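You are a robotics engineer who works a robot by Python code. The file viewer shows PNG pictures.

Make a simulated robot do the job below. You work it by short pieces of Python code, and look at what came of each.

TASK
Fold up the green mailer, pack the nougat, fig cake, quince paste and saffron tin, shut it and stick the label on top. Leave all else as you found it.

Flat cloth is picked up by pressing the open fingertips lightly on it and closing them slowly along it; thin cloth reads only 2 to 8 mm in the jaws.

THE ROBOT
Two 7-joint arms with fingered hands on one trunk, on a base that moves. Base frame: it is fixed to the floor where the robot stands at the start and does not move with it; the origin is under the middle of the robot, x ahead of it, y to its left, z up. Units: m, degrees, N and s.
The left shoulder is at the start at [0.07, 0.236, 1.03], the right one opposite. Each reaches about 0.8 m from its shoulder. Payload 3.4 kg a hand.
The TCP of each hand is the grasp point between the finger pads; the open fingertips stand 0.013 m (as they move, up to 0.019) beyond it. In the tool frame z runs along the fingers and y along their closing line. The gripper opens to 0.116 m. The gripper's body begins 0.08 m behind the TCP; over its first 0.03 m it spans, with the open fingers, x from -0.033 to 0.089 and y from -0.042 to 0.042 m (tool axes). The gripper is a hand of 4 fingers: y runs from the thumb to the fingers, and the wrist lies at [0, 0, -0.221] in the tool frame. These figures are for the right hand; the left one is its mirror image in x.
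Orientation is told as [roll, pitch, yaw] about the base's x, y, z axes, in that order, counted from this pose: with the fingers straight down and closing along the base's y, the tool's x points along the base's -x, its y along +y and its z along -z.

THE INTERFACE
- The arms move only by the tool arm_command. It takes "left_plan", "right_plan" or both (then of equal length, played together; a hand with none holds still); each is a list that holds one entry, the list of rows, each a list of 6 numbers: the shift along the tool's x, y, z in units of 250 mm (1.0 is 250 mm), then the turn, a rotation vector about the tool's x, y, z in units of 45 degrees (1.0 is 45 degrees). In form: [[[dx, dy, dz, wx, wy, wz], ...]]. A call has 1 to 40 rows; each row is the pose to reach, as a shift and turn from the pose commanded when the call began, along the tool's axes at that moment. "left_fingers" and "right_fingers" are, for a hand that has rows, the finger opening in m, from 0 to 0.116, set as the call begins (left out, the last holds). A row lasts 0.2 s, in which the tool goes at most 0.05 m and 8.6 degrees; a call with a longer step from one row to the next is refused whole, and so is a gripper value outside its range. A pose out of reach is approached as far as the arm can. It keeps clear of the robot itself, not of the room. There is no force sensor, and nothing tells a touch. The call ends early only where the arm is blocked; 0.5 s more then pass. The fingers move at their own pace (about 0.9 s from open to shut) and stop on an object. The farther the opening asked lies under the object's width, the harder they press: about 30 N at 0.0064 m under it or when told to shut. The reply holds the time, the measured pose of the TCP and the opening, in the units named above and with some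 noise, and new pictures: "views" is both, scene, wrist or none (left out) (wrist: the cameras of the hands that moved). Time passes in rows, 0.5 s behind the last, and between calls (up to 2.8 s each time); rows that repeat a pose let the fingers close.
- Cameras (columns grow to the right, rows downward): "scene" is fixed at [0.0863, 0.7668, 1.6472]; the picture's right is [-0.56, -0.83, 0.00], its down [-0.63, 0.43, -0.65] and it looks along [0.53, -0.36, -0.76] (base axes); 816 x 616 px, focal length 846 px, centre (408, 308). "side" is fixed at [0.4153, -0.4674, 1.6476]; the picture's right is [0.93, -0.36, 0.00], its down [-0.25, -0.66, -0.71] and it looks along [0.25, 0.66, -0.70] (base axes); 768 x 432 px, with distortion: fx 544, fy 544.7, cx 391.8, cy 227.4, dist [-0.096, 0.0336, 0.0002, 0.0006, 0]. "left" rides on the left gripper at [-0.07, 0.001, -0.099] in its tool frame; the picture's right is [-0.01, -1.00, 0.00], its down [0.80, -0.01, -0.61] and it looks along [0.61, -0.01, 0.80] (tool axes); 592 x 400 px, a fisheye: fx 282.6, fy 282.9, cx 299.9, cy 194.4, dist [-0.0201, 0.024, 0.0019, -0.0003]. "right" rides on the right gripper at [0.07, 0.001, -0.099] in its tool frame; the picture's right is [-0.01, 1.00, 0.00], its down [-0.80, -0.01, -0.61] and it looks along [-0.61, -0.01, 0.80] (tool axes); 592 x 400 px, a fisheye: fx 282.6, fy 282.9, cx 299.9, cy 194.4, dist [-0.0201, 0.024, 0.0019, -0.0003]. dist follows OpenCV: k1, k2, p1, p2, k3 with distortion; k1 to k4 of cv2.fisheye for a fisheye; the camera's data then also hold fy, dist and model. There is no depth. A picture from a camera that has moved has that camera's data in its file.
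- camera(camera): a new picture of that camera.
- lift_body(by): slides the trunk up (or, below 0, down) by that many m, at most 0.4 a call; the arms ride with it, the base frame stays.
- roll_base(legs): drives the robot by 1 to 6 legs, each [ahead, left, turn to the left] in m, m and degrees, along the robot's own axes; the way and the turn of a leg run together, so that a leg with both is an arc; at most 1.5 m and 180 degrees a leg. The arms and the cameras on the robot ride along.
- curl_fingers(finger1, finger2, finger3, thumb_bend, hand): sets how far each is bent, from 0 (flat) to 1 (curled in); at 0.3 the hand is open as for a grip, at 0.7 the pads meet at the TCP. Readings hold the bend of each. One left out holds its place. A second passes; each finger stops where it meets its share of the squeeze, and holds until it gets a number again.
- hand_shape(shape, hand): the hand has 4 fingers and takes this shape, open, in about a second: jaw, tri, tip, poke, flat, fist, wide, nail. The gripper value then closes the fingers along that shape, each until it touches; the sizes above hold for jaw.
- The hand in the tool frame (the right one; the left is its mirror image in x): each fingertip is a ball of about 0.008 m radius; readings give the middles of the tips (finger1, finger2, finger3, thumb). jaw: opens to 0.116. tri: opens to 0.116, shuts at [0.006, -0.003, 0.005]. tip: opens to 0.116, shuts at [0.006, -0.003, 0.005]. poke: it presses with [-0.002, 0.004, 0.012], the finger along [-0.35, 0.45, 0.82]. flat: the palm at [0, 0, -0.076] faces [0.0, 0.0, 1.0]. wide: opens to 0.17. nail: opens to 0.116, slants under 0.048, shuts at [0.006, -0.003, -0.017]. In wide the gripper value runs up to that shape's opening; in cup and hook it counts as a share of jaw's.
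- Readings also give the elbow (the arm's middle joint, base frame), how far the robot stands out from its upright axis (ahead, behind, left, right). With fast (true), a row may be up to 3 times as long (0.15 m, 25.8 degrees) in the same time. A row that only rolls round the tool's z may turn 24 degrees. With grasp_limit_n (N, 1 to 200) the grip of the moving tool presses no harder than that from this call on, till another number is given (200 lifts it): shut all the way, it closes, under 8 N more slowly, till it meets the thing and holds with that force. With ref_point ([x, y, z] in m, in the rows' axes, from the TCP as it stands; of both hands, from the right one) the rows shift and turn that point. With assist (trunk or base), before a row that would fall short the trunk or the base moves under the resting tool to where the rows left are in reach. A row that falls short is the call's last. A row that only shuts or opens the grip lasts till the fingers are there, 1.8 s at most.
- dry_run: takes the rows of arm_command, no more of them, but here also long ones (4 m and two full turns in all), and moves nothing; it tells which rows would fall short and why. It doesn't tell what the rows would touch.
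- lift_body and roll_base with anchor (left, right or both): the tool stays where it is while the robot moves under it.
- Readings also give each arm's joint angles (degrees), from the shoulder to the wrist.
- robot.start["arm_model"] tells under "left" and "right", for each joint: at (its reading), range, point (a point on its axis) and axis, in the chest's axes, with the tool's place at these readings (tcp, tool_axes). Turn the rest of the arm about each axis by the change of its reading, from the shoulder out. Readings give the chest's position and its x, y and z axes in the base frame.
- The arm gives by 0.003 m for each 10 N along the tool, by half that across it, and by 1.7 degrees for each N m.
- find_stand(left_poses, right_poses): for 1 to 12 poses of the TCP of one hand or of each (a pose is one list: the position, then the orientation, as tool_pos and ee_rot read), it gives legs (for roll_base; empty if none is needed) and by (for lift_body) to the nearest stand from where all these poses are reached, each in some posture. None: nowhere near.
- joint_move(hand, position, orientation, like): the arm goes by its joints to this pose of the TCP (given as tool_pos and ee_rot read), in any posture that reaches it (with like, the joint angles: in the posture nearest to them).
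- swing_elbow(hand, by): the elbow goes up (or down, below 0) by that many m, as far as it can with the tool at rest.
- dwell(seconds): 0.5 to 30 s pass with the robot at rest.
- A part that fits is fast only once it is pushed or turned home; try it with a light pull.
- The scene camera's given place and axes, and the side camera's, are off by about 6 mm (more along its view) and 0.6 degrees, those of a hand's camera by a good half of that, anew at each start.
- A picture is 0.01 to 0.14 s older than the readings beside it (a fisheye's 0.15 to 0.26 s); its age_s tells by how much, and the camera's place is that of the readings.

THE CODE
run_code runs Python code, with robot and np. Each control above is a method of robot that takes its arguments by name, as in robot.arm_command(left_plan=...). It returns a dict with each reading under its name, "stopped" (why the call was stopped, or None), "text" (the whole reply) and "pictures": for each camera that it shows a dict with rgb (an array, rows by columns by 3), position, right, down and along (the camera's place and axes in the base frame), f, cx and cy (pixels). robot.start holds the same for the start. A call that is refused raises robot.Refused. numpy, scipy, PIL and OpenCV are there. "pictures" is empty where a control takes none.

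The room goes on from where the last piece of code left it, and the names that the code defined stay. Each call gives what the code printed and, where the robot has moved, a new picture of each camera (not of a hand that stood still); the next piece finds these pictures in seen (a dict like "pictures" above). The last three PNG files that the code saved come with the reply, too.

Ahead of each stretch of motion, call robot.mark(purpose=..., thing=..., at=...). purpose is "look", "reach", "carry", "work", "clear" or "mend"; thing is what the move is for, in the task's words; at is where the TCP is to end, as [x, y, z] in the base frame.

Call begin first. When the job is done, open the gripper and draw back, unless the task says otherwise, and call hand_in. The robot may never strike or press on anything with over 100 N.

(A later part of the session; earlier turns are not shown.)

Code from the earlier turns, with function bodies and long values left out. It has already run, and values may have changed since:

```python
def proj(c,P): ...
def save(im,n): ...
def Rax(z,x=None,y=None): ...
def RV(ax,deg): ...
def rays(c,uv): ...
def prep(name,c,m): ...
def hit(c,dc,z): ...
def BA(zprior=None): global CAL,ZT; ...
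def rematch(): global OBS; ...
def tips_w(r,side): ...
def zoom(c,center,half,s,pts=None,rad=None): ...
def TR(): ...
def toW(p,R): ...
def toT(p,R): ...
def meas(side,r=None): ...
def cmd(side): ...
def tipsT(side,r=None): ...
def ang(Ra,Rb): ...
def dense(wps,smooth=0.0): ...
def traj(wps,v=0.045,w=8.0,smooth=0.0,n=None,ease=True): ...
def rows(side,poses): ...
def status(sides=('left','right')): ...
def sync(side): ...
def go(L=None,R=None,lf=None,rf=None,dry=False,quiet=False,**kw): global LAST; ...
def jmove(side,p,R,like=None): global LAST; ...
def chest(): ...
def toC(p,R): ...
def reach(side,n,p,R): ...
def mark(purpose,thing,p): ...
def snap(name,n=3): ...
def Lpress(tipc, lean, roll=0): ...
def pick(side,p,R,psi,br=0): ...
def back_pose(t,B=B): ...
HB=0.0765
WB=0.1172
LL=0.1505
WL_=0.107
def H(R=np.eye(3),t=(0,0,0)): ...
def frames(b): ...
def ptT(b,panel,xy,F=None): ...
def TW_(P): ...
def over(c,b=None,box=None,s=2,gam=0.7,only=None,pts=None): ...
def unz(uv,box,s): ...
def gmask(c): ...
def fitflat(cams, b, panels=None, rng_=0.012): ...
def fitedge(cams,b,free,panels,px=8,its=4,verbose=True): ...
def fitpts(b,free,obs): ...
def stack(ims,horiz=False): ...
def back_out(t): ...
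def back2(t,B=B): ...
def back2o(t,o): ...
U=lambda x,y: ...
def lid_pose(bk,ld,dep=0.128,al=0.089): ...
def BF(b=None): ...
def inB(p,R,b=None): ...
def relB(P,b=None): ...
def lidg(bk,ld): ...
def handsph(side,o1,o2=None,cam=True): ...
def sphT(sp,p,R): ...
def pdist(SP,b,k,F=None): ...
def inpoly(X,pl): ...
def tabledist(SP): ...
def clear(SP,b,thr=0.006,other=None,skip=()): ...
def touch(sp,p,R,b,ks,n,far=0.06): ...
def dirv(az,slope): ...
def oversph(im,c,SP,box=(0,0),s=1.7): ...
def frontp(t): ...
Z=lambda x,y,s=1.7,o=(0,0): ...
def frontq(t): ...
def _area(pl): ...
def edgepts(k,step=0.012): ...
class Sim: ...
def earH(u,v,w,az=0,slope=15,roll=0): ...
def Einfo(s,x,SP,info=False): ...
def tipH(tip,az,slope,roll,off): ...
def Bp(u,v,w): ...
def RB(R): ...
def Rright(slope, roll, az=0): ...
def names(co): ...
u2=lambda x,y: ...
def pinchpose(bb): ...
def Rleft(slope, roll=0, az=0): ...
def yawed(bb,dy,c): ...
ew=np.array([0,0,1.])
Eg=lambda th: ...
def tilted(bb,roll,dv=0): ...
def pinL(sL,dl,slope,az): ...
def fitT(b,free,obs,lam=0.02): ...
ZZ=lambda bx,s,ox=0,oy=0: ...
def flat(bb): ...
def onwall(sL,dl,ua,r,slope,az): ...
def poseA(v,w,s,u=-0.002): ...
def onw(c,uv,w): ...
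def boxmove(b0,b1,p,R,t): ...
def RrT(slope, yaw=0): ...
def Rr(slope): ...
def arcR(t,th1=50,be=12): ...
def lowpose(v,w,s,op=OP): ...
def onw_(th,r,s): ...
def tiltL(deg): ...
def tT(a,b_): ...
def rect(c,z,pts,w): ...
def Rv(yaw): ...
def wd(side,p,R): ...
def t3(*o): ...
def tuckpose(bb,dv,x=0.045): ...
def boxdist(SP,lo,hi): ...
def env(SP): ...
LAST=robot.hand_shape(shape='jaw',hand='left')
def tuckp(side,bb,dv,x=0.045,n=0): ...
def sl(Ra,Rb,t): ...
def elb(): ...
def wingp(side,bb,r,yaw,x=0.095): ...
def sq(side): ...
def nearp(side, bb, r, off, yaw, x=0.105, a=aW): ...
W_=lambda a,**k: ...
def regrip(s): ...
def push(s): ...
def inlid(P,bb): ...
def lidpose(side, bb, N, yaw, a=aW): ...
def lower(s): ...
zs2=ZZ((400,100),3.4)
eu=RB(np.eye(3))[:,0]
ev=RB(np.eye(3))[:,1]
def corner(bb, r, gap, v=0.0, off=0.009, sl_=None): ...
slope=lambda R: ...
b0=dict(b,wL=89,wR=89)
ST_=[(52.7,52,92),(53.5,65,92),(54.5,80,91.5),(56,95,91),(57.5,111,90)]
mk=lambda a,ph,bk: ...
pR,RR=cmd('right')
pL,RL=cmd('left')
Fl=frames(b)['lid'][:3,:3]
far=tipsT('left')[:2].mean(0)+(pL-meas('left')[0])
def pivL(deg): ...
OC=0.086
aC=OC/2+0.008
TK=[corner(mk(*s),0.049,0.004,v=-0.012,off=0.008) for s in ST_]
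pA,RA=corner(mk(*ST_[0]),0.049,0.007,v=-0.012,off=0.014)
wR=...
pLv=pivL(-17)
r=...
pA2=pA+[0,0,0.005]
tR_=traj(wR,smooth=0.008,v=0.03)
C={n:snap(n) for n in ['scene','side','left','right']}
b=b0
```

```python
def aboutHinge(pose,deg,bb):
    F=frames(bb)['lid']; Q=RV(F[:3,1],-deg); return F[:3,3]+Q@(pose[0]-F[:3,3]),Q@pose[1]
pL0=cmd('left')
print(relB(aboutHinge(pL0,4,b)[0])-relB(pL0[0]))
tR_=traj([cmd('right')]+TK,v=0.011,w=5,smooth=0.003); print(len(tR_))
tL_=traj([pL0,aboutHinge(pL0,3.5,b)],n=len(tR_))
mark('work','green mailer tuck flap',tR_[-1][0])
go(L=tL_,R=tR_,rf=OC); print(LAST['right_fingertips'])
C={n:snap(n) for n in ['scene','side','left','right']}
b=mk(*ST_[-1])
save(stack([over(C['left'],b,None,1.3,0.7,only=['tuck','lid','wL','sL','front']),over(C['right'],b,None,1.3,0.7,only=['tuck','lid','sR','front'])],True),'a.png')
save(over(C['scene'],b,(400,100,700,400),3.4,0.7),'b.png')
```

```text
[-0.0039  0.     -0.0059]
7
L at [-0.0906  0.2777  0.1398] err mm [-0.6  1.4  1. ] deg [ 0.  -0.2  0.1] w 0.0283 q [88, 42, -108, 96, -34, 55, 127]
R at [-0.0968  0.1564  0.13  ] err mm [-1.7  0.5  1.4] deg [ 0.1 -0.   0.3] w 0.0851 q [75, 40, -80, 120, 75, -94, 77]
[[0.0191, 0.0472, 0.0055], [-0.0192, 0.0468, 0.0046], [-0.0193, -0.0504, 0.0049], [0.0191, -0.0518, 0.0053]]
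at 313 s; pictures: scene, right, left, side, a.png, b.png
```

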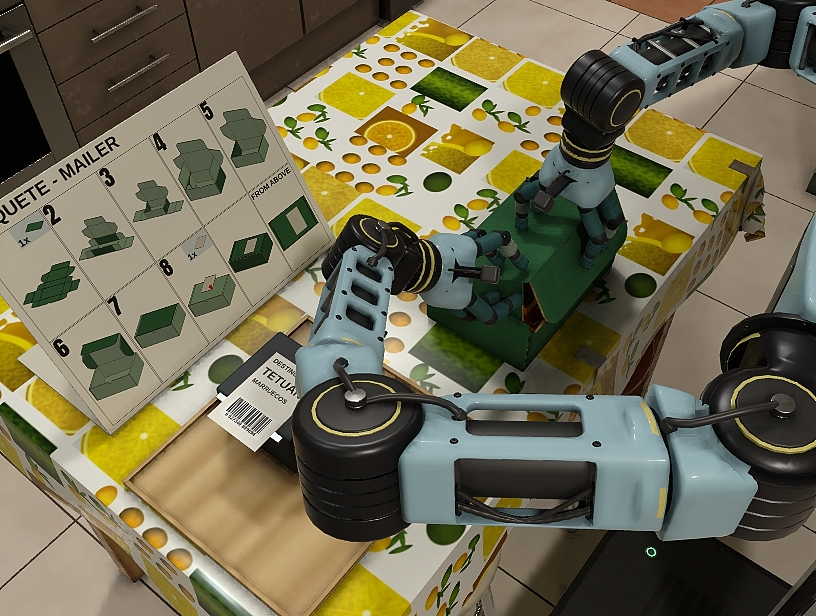

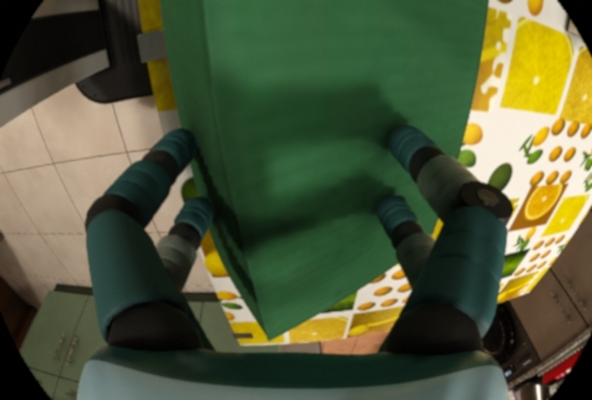

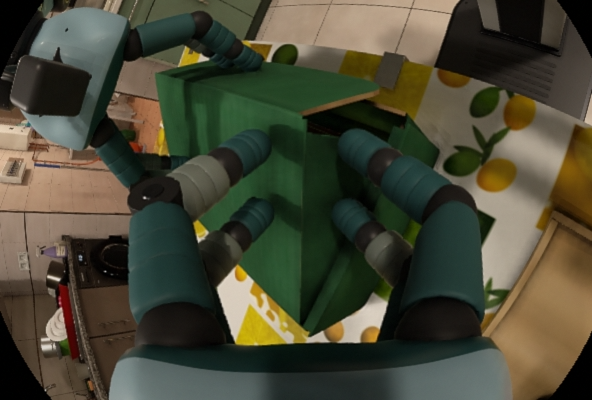

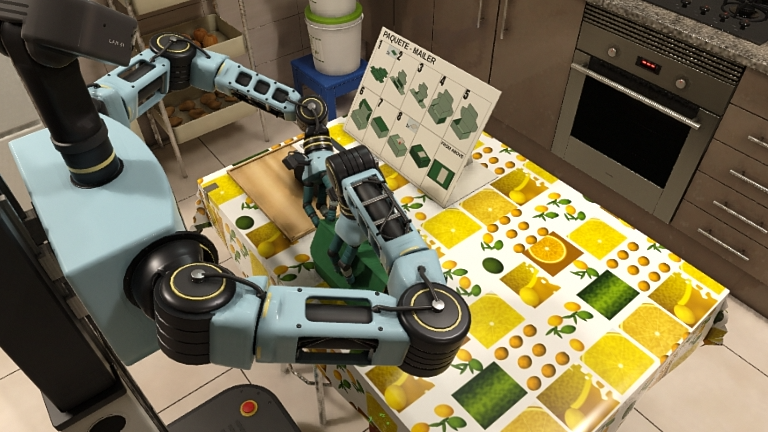

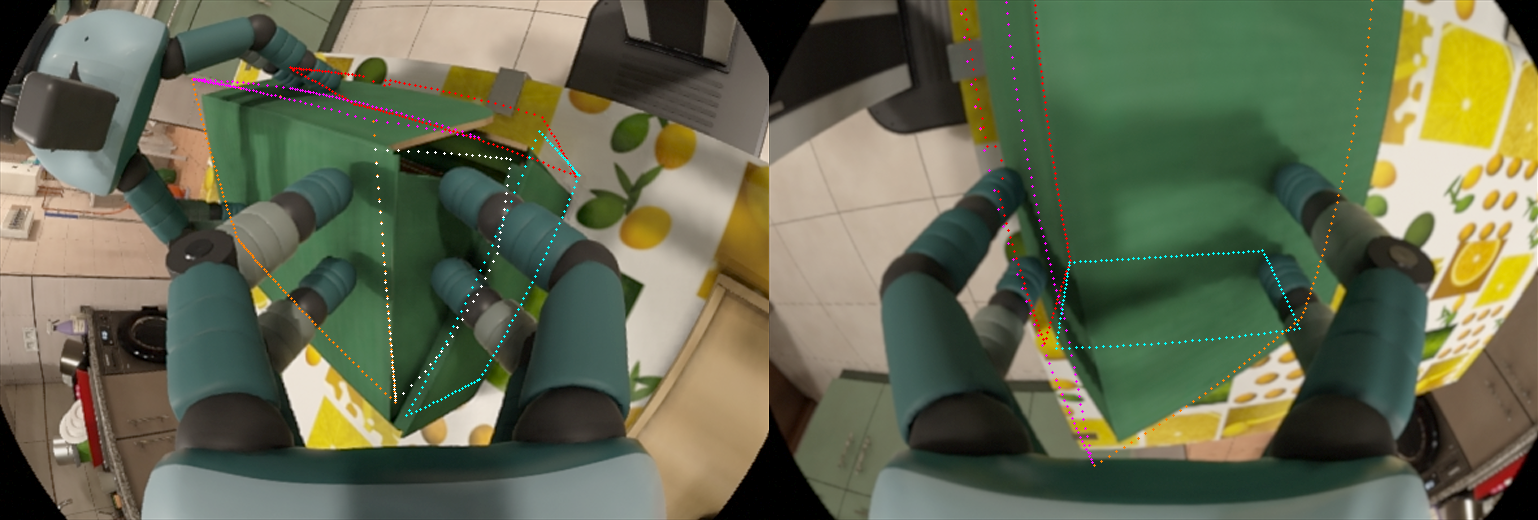

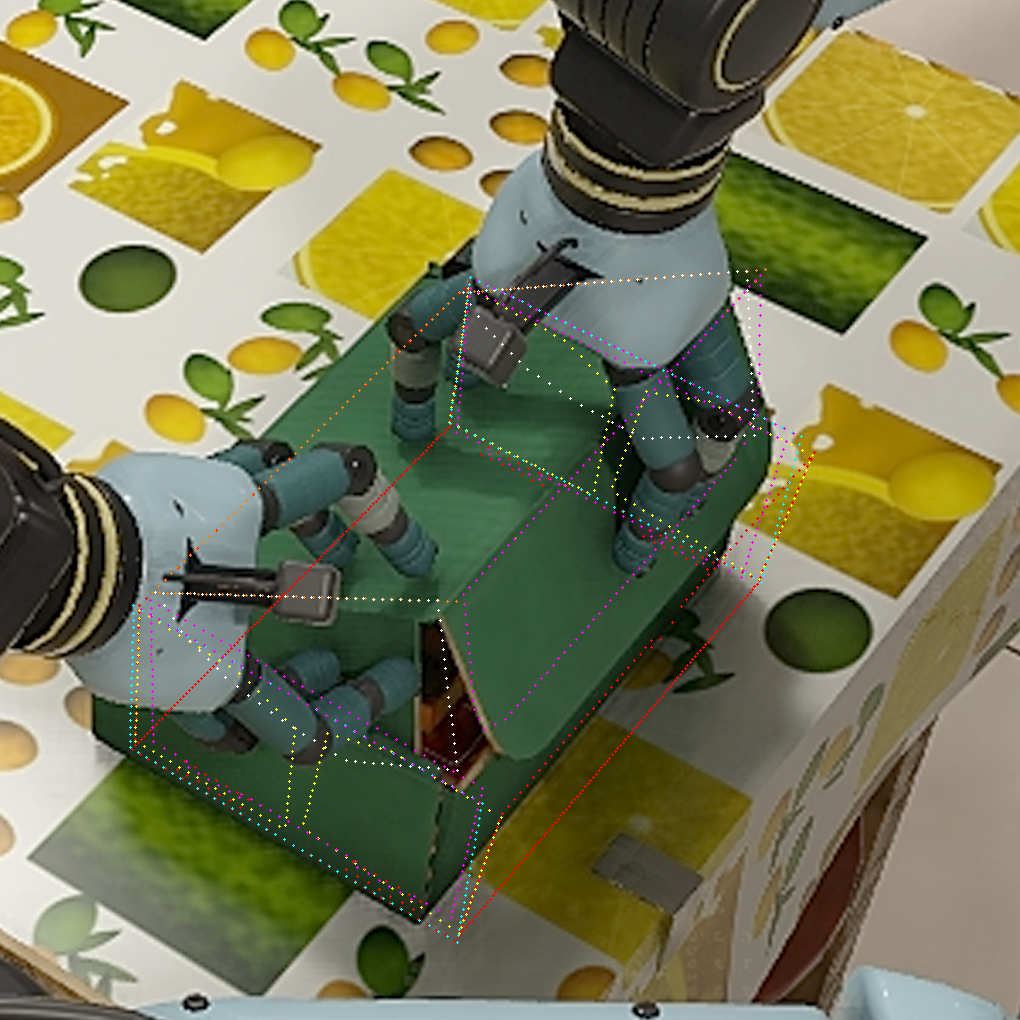

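```python
sc,cl,cr=C['scene'],C['left'],C['right']; z13=ZZ((0,0),1.3); z13r=ZZ((0,0),1.3,769)
obs=[(sc,'base',(-HB,WB),zs2(418,921)),(sc,'base',(HB,WB),zs2(95,733)),(sc,'lid',(LL,WL_),zs2(440,617)),(sc,'lid',(0,-WL_),zs2(432,272)),(sc,'tuck',(0.055,0.102),zs2(484,724)),
 (cl,'lid',(LL,WL_),z13(396,149)),(cl,'lid',(LL,-WL_),z13(203,95)),(cl,'lid',(0,WL_),z13(395,424)),(cl,'tuck',(0.055,0.102),z13(470,124)),(cr,'lid',(LL,-WL_),z13r(1118,438))]
b=fitT(dict(b,u=b['u']+0.018,lid=63,tuck=90),['u','v','yaw','lid','back','tuck'],obs)
BX=dict(b); eu=RB(np.eye(3))[:,0]; ev=RB(np.eye(3))[:,1]
save(over(cl,b,(100,0,500,300),3.2,0.7,only=['tuck','lid','wL','sL','front']),'a.png')
save(over(C['scene'],b,(400,160,660,400),4.2,0.7),'b.png')
print('corner',relB(ptT(b,'lid',(LL,0))[0]).round(4),'tip',relB(ptT(b,'tuck',(0.075,0))[0]).round(4),'front top',relB(ptT(b,'front',(-0.083,0))[0]).round(4))
print([relB(t).round(4).tolist() for t in tipsT('right')],[relB(t).round(4).tolist() for t in tipsT('left')])
print(inlid(tipsT('right'),b).round(4),inlid(tipsT('left'),b).round(4))
```

```text
{'u': -0.0578, 'v': 0.1689, 'yaw': 1.2, 'lid': 60.3, 'back': 92.8, 'tuck': 91.0} res [ 0.5 -1.  -0.3  0.5  0.2  0.5 -4.4  2.   2.3  2.6 -0.2  0.3 -0.8  1.2 -2.8 -2.5 10.6  0.6 -0.4  1.6]
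corner [-0.0619 -0.      0.1529] tip [-0.0946 -0.      0.0854] front top [-0.0849  0.      0.0836]
[[0.0087, 0.0063, 0.1284], [0.0073, -0.032, 0.1292], [-0.0895, -0.0298, 0.121], [-0.09, 0.0087, 0.1205]] [[-0.0416, 0.092, 0.1612], [-0.0082, 0.0898, 0.1419], [-0.0229, 0.1205, 0.1141], [-0.0566, 0.1213, 0.1321]]
[[ 0.0765  0.0063 -0.0101]
 [ 0.0781 -0.032  -0.0101]
 [ 0.1607 -0.0298  0.041 ]
 [ 0.1609  0.0087  0.0416]] [[ 0.1361  0.092  -0.0166]
 [ 0.0976  0.0898 -0.0145]
 [ 0.0982  0.1205  0.017 ]
 [ 0.1364  0.1213  0.0161]]
at 313 s; pictures: a.png, b.png
```

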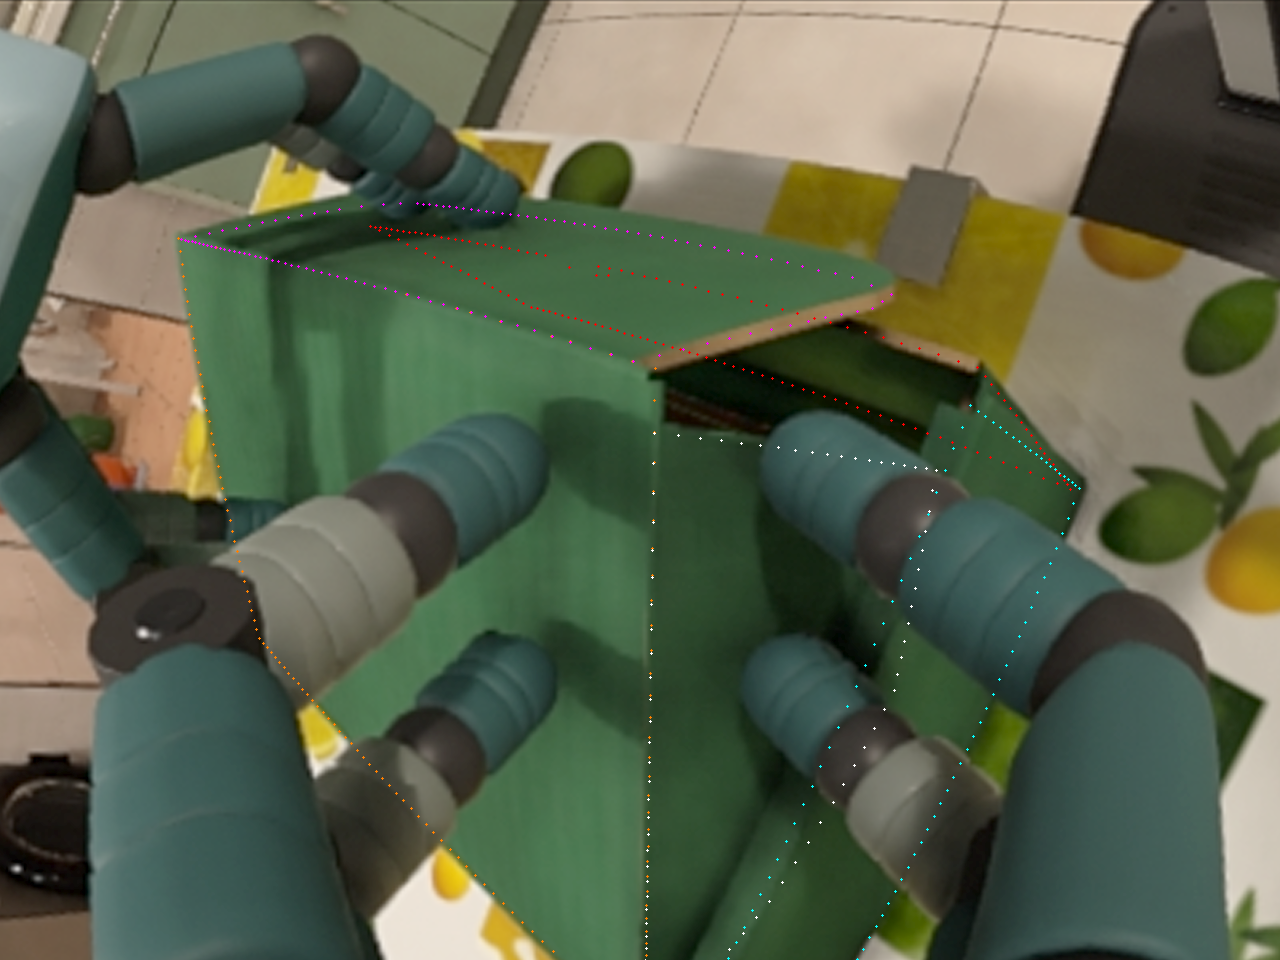

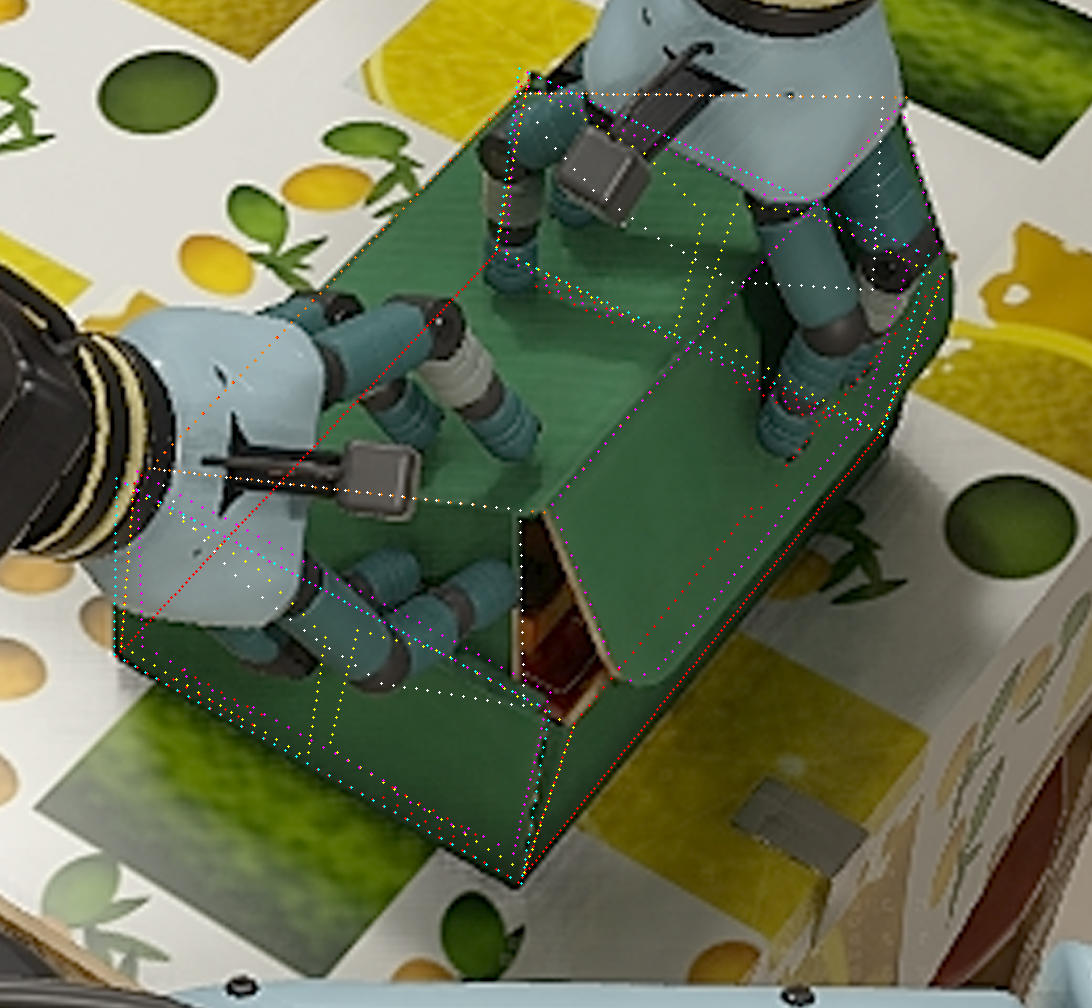

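```python
pL,RL=cmd('left'); pR,RR=cmd('right')
RBk=Rleft(55); pBk=Bp(0.1035,-0.002,0.052)
wL=[(pL,RL),(pL-0.012*RL[:,2]+0.012*eu+[0,0,0.018],sl(RL,RBk,0.12)),(Bp(0.07,0.085,0.15),sl(RL,RBk,0.65)),(Bp(0.117,0.03,0.10),RBk),(pBk+0.009*eu,RBk),(pBk,RBk)]
tL_=traj(wL,smooth=0.008,v=0.028)
SR=sphT(handsph('right',OC),*meas('right'))
for p,R in tL_: print(relB(p).round(3),clear(sphT(handsph('left',0.028),p,R),b,0.008,SR),round(wd('left',p,R),3))
r=robot.dry_run(left_plan=[rows('left',tL_)]); print(r['text'][:300])
b0=dict(b); mk=lambda a,ph:dict(b0,lid=a-(b0['back']-90),tuck=ph)
ST_=[(62,90,0.004),(59.5,91,0.007),(58,99,0.008),(57.5,112,0.008)]
TK=[corner(mk(a,ph),0.042,g,v=-0.0115,off=0.008) for a,ph,g in ST_]
print(relB(pR).round(3),round(slope(RR)))
for s,(p,R) in zip(ST_,TK): print(s,relB(p).round(3),round(slope(R)),relB(ptT(mk(*s[:2]),'tuck',(0.075,0))[0]).round(3),clear(sphT(handsph('right',OC),p,R),mk(*s[:2]),0.006,sphT(handsph('left',0.028),pBk,RBk)),round(wd('right',p,R),3))
```

```text
[-0.023  0.112  0.149] {'lid': (7.5, 32), 'wL': (6.6, 32)} 0.43
[-0.002  0.112  0.162] {} 0.437
[0.022 0.103 0.158] {} 0.451
[0.047 0.094 0.154] {} 0.465
[0.07  0.083 0.148] {} 0.479
[0.086 0.067 0.133] {} 0.491
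[0.1   0.05  0.118] {} 0.504
[0.114 0.033 0.102] {} 0.517
[0.115 0.018 0.081] {} 0.526
[0.113 0.003 0.059] {} 0.535
[ 0.104 -0.002  0.052] {'back': (-0.1, 56), 'lid': (0.8, 61)} 0.531
every row is in reach
left fingertips at the last pose, as now bent (base frame): [[0.733, 0.219, 0.812], [0.769, 0.231, 0.811], [0.757, 0.265, 0.787], [0.721, 0.252, 0.786]]
[-0.038 -0.012  0.129] 85
(62, 90, 0.004) [-0.037 -0.011  0.131] 85 [-0.096 -0.     0.089] {'lid': (4.0, 16), 'tuck': (-1.0, 32)} 0.343
(59.5, 91, 0.007) [-0.034 -0.012  0.137] 86 [-0.094 -0.     0.096] {'tuck': (-1.0, 48)} 0.347
(58, 99, 0.008) [-0.028 -0.011  0.138] 86 [-0.085 -0.     0.096] {'tuck': (-1.0, 48)} 0.354
(57.5, 112, 0.008) [-0.019 -0.012  0.133] 87 [-0.068 -0.     0.092] {'tuck': (-1.0, 48)} 0.366
at 313 s; pictures: scene, side
```

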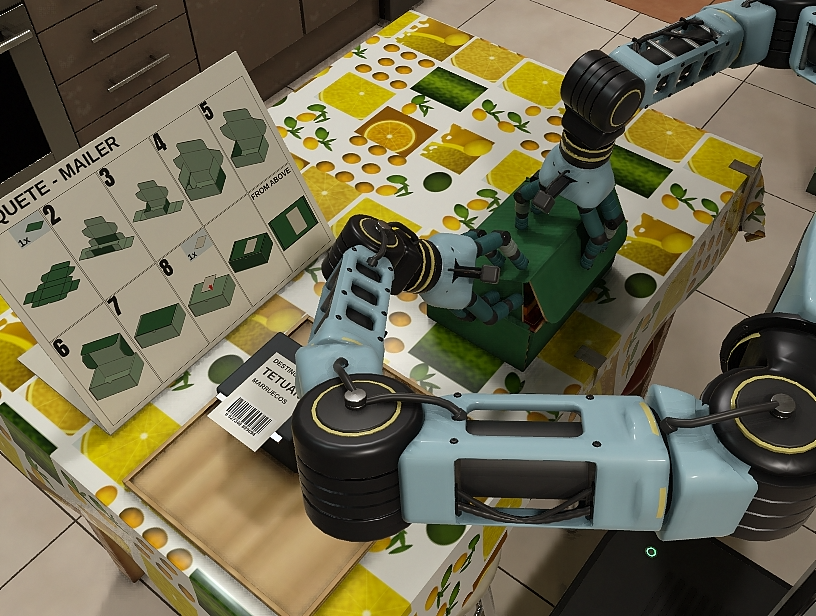

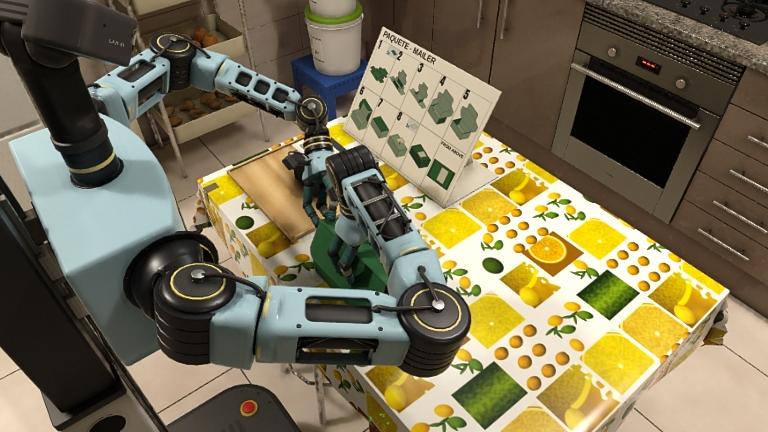

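```python
status()
print(len(tL_), len(TK))
for p,R in tL_: print(np.round(p,3), round(slope(R),1))
for p,R in TK: print(np.round(p,3), round(slope(R),1))
print(b)
```

```text
L at [-0.0906  0.2777  0.1398] err mm [-0.6  1.4  1. ] deg [ 0.  -0.2  0.1] w 0.0283 q [88, 42, -108, 96, -34, 55, 127]
R at [-0.0968  0.1564  0.13  ] err mm [-1.7  0.5  1.4] deg [ 0.1 -0.   0.3] w 0.0851 q [75, 40, -80, 120, 75, -94, 77]
11 4
[-0.083  0.28   0.149] 120.2
[-0.062  0.281  0.162] 115.3
[-0.038  0.272  0.158] 110.1
[-0.013  0.264  0.154] 105.0
[0.011 0.253 0.148] 100.3
[0.026 0.237 0.133] 96.9
[0.041 0.221 0.118] 93.7
[0.055 0.205 0.102] 90.7
[0.057 0.189 0.081] 90.0
[0.055 0.174 0.059] 90.0
[0.046 0.169 0.052] 90.0
[-0.094  0.157  0.131] 85.4
[-0.092  0.157  0.137] 85.8
[-0.086  0.157  0.138] 86.2
[-0.077  0.157  0.133] 87.2
{'u': np.float64(-0.05776889348877873), 'v': np.float64(0.1688852636733159), 'yaw': np.float64(1.2351595806036042), 'w': np.float64(0.001), 'roll': 0, 'pitch': 0, 'front': np.float64(84.21990345404653), 'back': np.float64(92.82665775375939), 'lid': np.float64(60.31869721643817), 'tuck': np.float64(91.03835702290488), 'efL': 90, 'efR': 90, 'ebL': 90, 'ebR': 90, 'sL': 90, 'sR': 90, 'tL': 90, 'tR': 90, 'iL': 90, 'iR': 90, 'wL': 89, 'wR': 89}
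at 313 s; pictures: none, as the robot has not moved
```

```python
mark('mend','green mailer',pBk)
go(L=tL_)
status()
print(np.round([relB(t) if False else t for t in tipsT('left')],3))
```

```text
L at [0.046  0.1701 0.0534] err mm [0.2 1.  1.4] deg [-0.2 -0.  -0.2] w 0.0283 q [85, 7, -112, 60, -52, 42, 125]
R at [-0.0968  0.1561  0.13  ] err mm [-1.7  0.2  1.4] deg [ 0.3 -0.   0.2] w 0.085 q [75, 40, -80, 120, 75, -94, 77]
L at [0.046  0.1701 0.0534] err mm [0.2 1.  1.4] deg [-0.2 -0.  -0.2] w 0.0283 q [85, 7, -112, 60, -52, 42, 125]
R at [-0.0968  0.1561  0.13  ] err mm [-1.7  0.2  1.4] deg [ 0.3 -0.   0.2] w 0.085 q [75, 40, -80, 120, 75, -94, 77]
[[0.027 0.149 0.063]
 [0.066 0.149 0.062]
 [0.064 0.186 0.038]
 [0.026 0.185 0.037]]
at 315 s; pictures: scene, left, side
```

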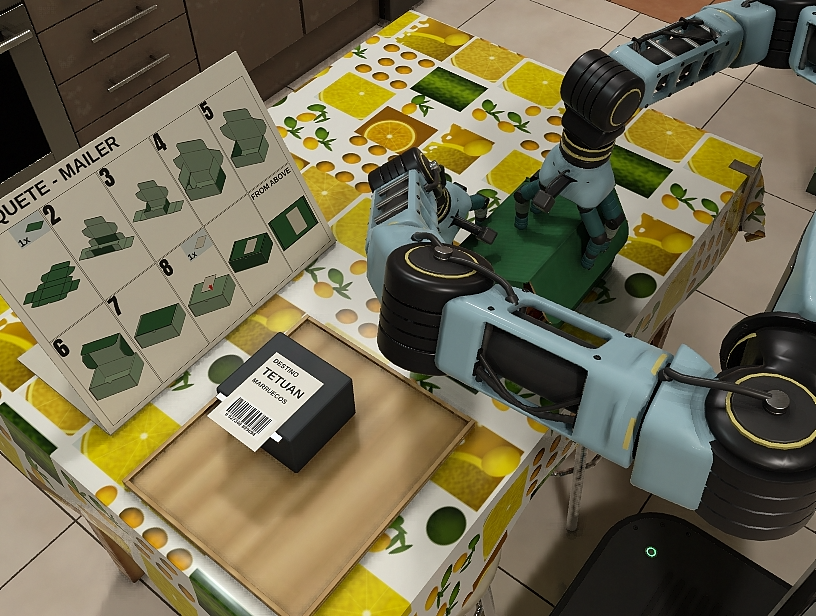

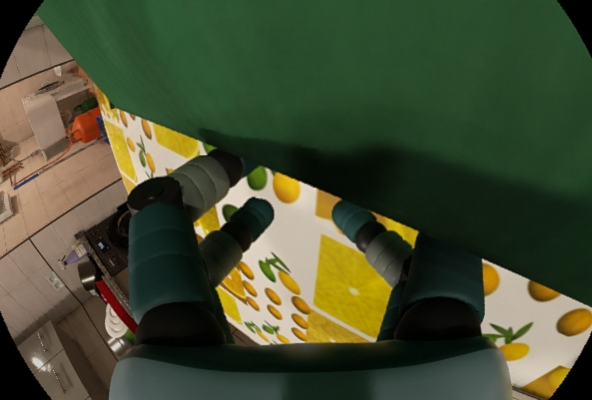

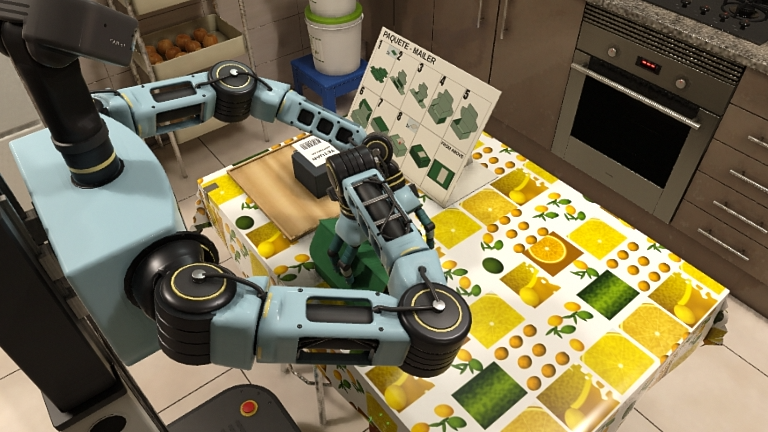

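```python
mark('work','green mailer',TK[-1][0])
t=traj([cmd('right')]+TK,v=0.008)
print(len(t))
go(R=t)
status()
```

```text
5
L at [0.0463 0.17   0.0535] err mm [0.5 0.9 1.5] deg [-0.2  0.1 -0.3] w 0.0287 q [85, 7, -112, 59, -52, 43, 125]
R at [-0.0805  0.1576  0.1355] err mm [-3.6  0.6  2.1] deg [0.2 0.  0.2] w 0.0862 q [76, 38, -79, 114, 78, -95, 72]
L at [0.0463 0.17   0.0535] err mm [0.5 0.9 1.5] deg [-0.2  0.1 -0.3] w 0.0287 q [85, 7, -112, 59, -52, 43, 125]
R at [-0.0805  0.1576  0.1355] err mm [-3.6  0.6  2.1] deg [0.2 0.  0.2] w 0.0862 q [76, 38, -79, 114, 78, -95, 72]
at 317 s; pictures: scene, right, side
```

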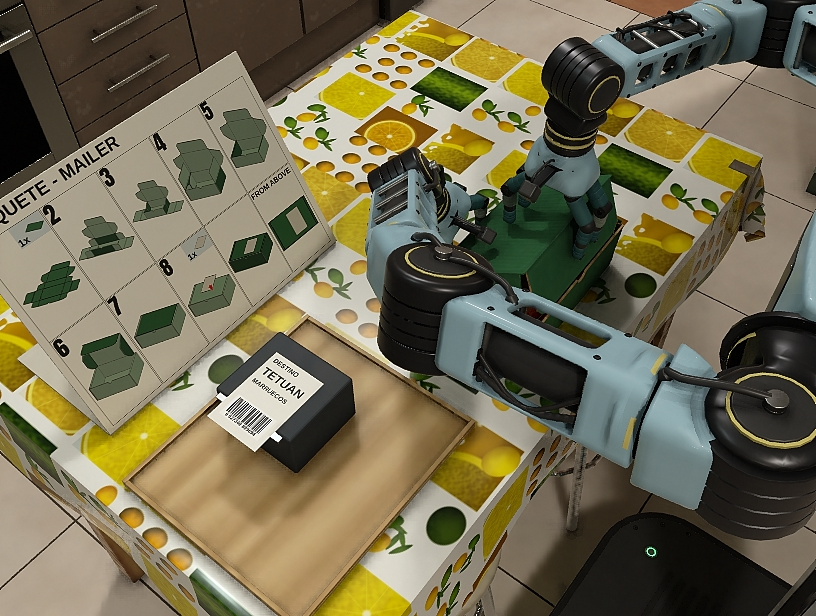

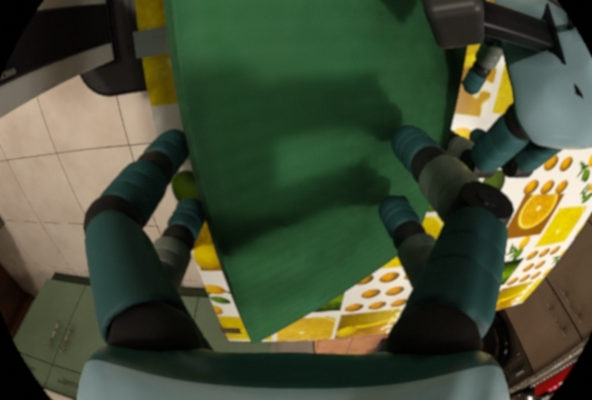

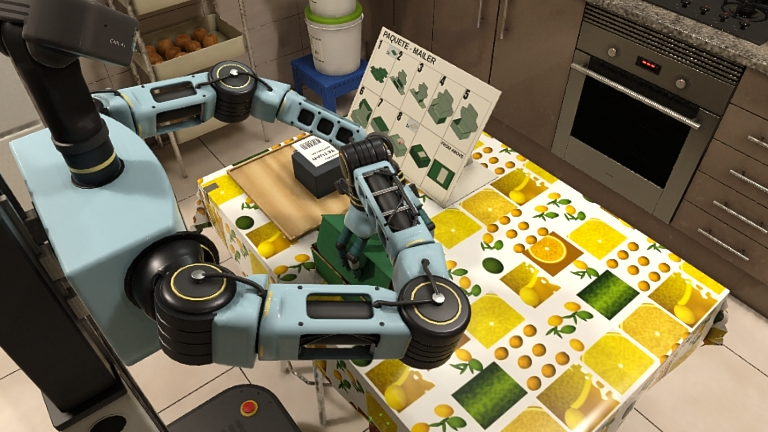

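```python
cs=snap('scene',4); cd=snap('side',4); cr=snap('right',2)
bt=mk(57.5,110)
from PIL import Image
import cv2
def crop(c,box,s,gam=0.6):
    x0,y0,x1,y1=box; im=np.asarray(c['rgb'])[y0:y1,x0:x1].astype(float)/255
    im=cv2.resize(im**gam,None,fx=s,fy=s,interpolation=cv2.INTER_CUBIC); return (np.clip(im,0,1)*255).astype(np.uint8)
Image.fromarray(crop(cs,(470,160,650,340),5)).save('a.png')
Image.fromarray(crop(cd,(290,190,420,310),7)).save('b.png')
im=over(cs,bt,(470,160,650,340),5)
print(type(im))
try: Image.fromarray(im).save('c.png')
except Exception as e: im.save('c.png')
```

```text
<class 'numpy.ndarray'>
at 317 s; pictures: a.png, b.png, c.png
```

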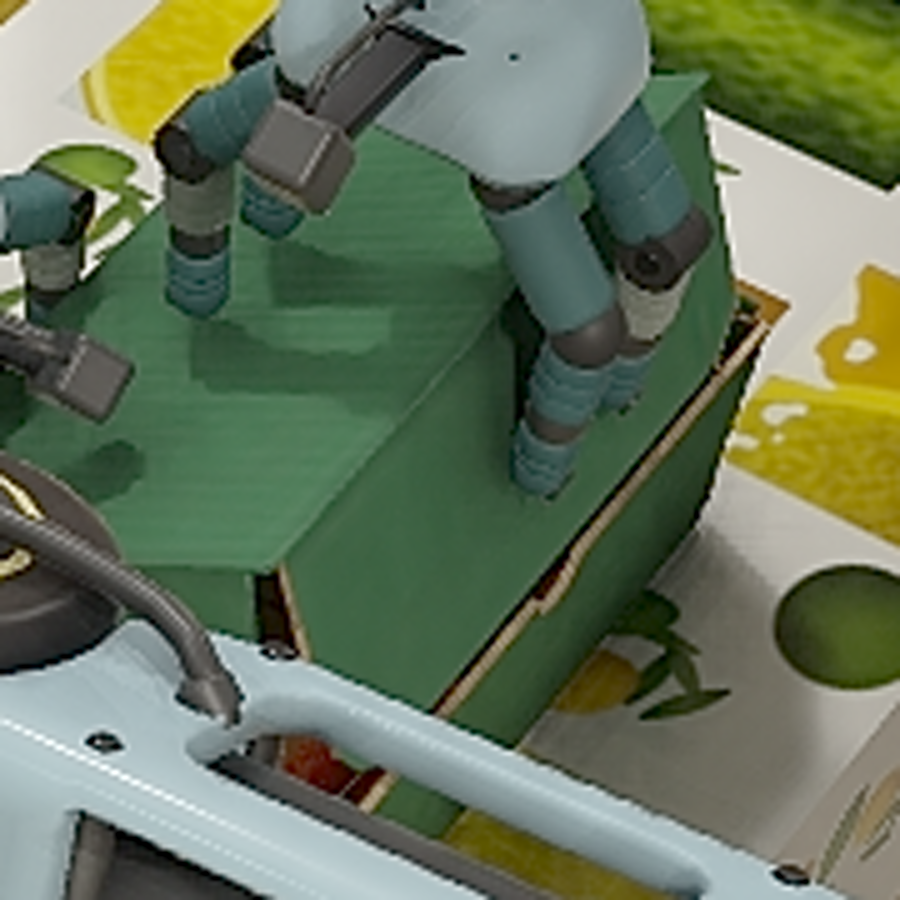

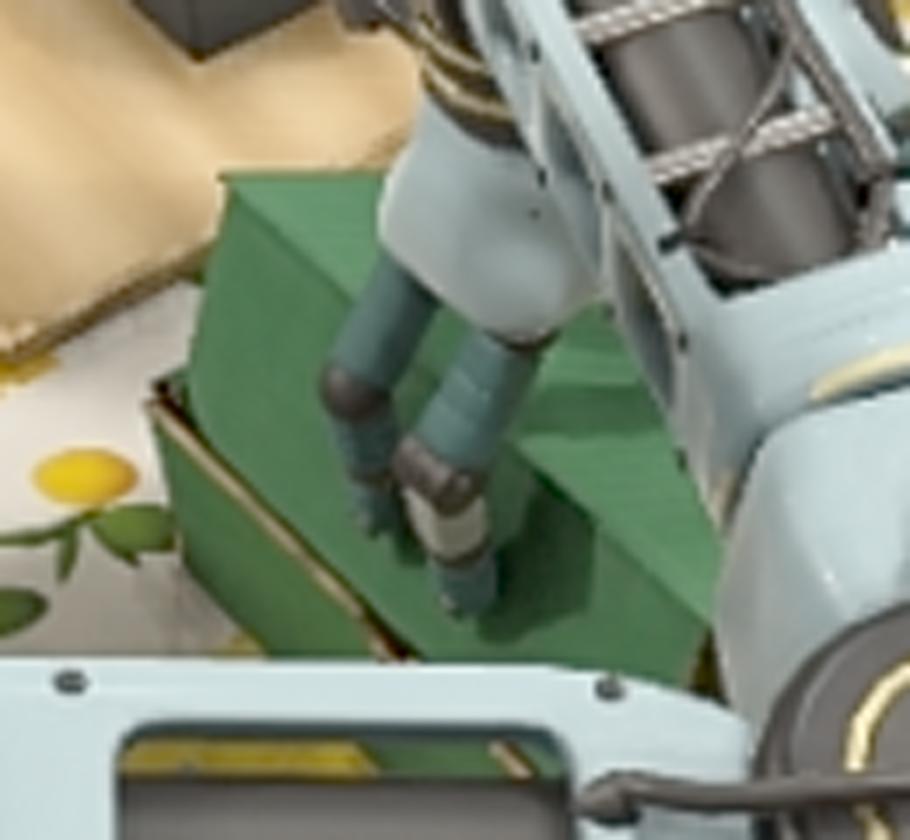

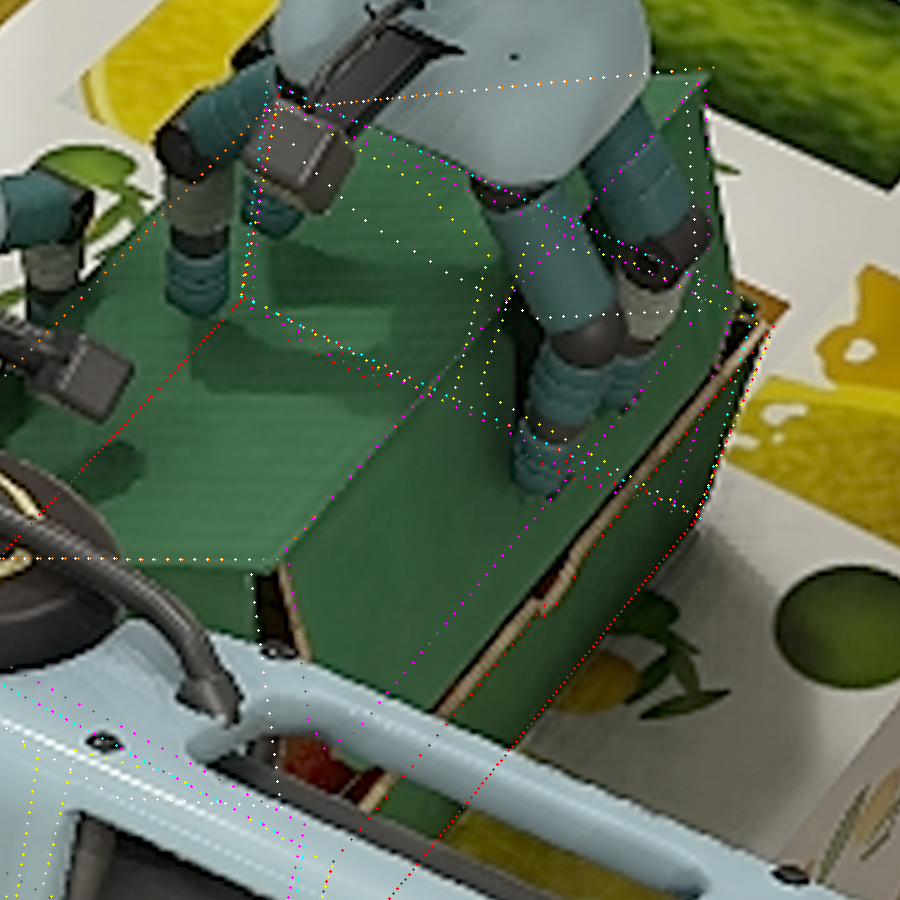

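```python
def lineres(c,b_,k,p0,p1,uv):
    F=frames(b_); a=proj(c,TW_(ptT(b_,k,p0,F)))[0]; e=proj(c,TW_(ptT(b_,k,p1,F)))[0]
    d=(e-a)/np.linalg.norm(e-a); return np.cross(d,np.array(uv)-a)
zs=lambda x,y:np.array([470+(x+0.5)/5-0.5,160+(y+0.5)/5-0.5]); zd=lambda x,y:np.array([290+(x+0.5)/7-0.5,190+(y+0.5)/7-0.5])
for al in (57.5,58.5,59.5):
    bb=mk(al,100); F=frames(bb)
    print(al,[np.round(proj(c,TW_(ptT(bb,'lid',(0.1505,s*0.107),F)))[0]-uv,1) for c,s,uv in [(cs,1,zs(282,567)),(cs,-1,zs(708,75)),(cd,1,zd(225,177)),(cd,-1,zd(712,628))]])
for al in (58.5,):
  for ph in (96,100,104,108):
    bb=mk(al,ph); F=frames(bb)
    tip=ptT(bb,'tuck',(0.075,0),F)
    print(al,ph,'tip',np.round(np.array([ (tip-Bp(0,0,0))@eu, tip[2]]),4),[round(float(lineres(c,bb,'tuck',(0.075,-0.09),(0.075,0.09),uv)),1) for c,uv in [(cs,zs(435,705)),(cs,zs(540,577)),(cs,zs(690,395)),(cd,zd(205,440)),(cd,zd(400,640))]])
print(np.round(tipsT('right'),4))
bb=mk(58.5,100); F=frames(bb)
for t_ in tipsT('right'): print(np.round((t_-F['tuck'][:3,3])@F['tuck'][:3,:3],4), np.round((t_-F['lid'][:3,3])@F['lid'][:3,:3],4))
print('front top',np.round((ptT(b,'front',(0.084,0))-Bp(0,0,0))@eu,4))
```

```text
57.5 [array([-1. , -1.6]), array([ 0.9, -1.7]), array([-1.3, -1.1]), array([ 0.6, -0.3])]
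58.5 [array([-0.2,  0.3]), array([1.6, 0.1]), array([-1.8,  0.1]), array([-0.1,  1. ])]
59.5 [array([0.6, 2.1]), array([2.2, 1.8]), array([-2.2,  1.2]), array([-0.7,  2.2])]
Traceback (most recent call last):
  File "code210", line 12, in <module>
    print(al,ph,'tip',np.round(np.array([ (tip-Bp(0,0,0))@eu, tip[2]]),4),[round(float(lineres(c,bb,'tuck',(0.075,-0.09),(0.075,0.09),uv)),1) for c,uv in [(cs,zs(435,705)),(cs,zs(540,577)),(cs,zs(690,395)),(cd,zd(205,440)),(cd,zd(400,640))]])
                                                              ~~~^^^
IndexError: index 2 is out of bounds for axis 0 with size 1
at 317 s; pictures: none, as the robot has not moved
```

```python
P1=lambda b_,k,xy:np.ravel(ptT(b_,k,xy))
def lineres(c,b_,k,p0,p1,uv):
    a=proj(c,TW_(ptT(b_,k,p0)))[0]; e=proj(c,TW_(ptT(b_,k,p1)))[0]
    d=(e-a)/np.linalg.norm(e-a); q=np.array(uv)-a; return d[0]*q[1]-d[1]*q[0]
for al in (58.3,):
  for ph in (96,100,104,108):
    bb=mk(al,ph)
    tip=P1(bb,'tuck',(0.075,0))
    print(al,ph,'tip',np.round(np.array([ (tip-Bp(0,0,0))@eu, tip[2]]),4),[round(float(lineres(cc,bb,'tuck',(0.075,-0.09),(0.075,0.09),uv)),1) for cc,uv in [(cs,zs(435,705)),(cs,zs(540,577)),(cs,zs(690,395)),(cd,zd(205,440)),(cd,zd(400,640))]])
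print(np.round(tipsT('right'),4))
bb=mk(58.3,102); F=frames(bb)
for t_ in tipsT('right'): print(np.round((t_-F['tuck'][:3,3])@F['tuck'][:3,:3],4), np.round((t_-F['lid'][:3,3])@F['lid'][:3,:3],4))
print('front top',np.round((P1(b,'front',(0.084,0))-Bp(0,0,0))@eu,4))
```

```text
58.3 96 tip [-0.0882  0.0964] [3.5, 3.5, 3.5, 2.0, 1.2]
58.3 100 tip [-0.0834  0.0943] [0.3, 0.4, 0.5, 0.2, -0.6]
58.3 104 tip [-0.0785  0.0925] [-3.0, -2.8, -2.6, -1.7, -2.6]
58.3 108 tip [-0.0735  0.0911] [-6.5, -6.2, -5.9, -3.7, -4.8]
[[-0.0324  0.1778  0.1324]
 [-0.0316  0.1408  0.1327]
 [-0.1321  0.1372  0.1287]
 [-0.1338  0.1758  0.1271]]
[0.0023 0.0083 0.0871] [ 0.0648  0.0083 -0.0159]
[ 0.002  -0.0287  0.0871] [ 0.0649 -0.0287 -0.0161]
[ 0.0398 -0.0301 -0.0063] [ 0.1484 -0.0301  0.0402]
[ 0.0416  0.0085 -0.0066] [0.1483 0.0085 0.042 ]
front top -0.068
at 317 s; pictures: none, as the robot has not moved
```

```python
F=frames(b); print(np.round(F['front'],3))
p0_,R0_=cmd('right')
n_=frames(mk(58.3,105))['tuck'][:3,2]; print('normal',np.round(n_,3), 'rdir',np.round(frames(mk(58.3,105))['tuck'][:3,0],3))
pA=p0_+0.008*n_+np.array([0,0,-0.002])
print(np.round(p0_,4),np.round(pA,4))
mark('work','green mailer',pA)
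t=traj([cmd('right'),(pA,R0_)],v=0.005); print(len(t))
go(R=t,quiet=True); status()
cs=snap('scene',4); cd=snap('side',4)
Image.fromarray(crop(cs,(470,160,650,340),5)).save('a.png')
Image.fromarray(crop(cd,(290,190,420,310),7)).save('b.png')
Image.fromarray(over(cs,mk(58.5,110),(470,160,650,340),5)).save('c.png')
```

```text
[[ 0.101 -0.022  0.995 -0.134]
 [ 0.002  1.     0.021  0.167]
 [-0.995  0.     0.101  0.001]
 [ 0.     0.     0.     1.   ]]
normal [ 0.958  0.021 -0.287] rdir [-0.287 -0.006 -0.958]
[-0.0769  0.157   0.1334] [-0.0693  0.1571  0.1291]
2
L at [0.0461 0.1703 0.0535] err mm [0.4 1.1 1.5] deg [-0.3  0.1 -0.3] w 0.0282 q [85, 7, -112, 59, -52, 43, 125]
R at [-0.072   0.1559  0.1316] err mm [-2.7 -1.2  2.5] deg [0.2 0.2 0.1] w 0.0862 q [76, 38, -80, 112, 78, -94, 70]
at 317 s; pictures: scene, right, side, a.png, b.png, c.png
```

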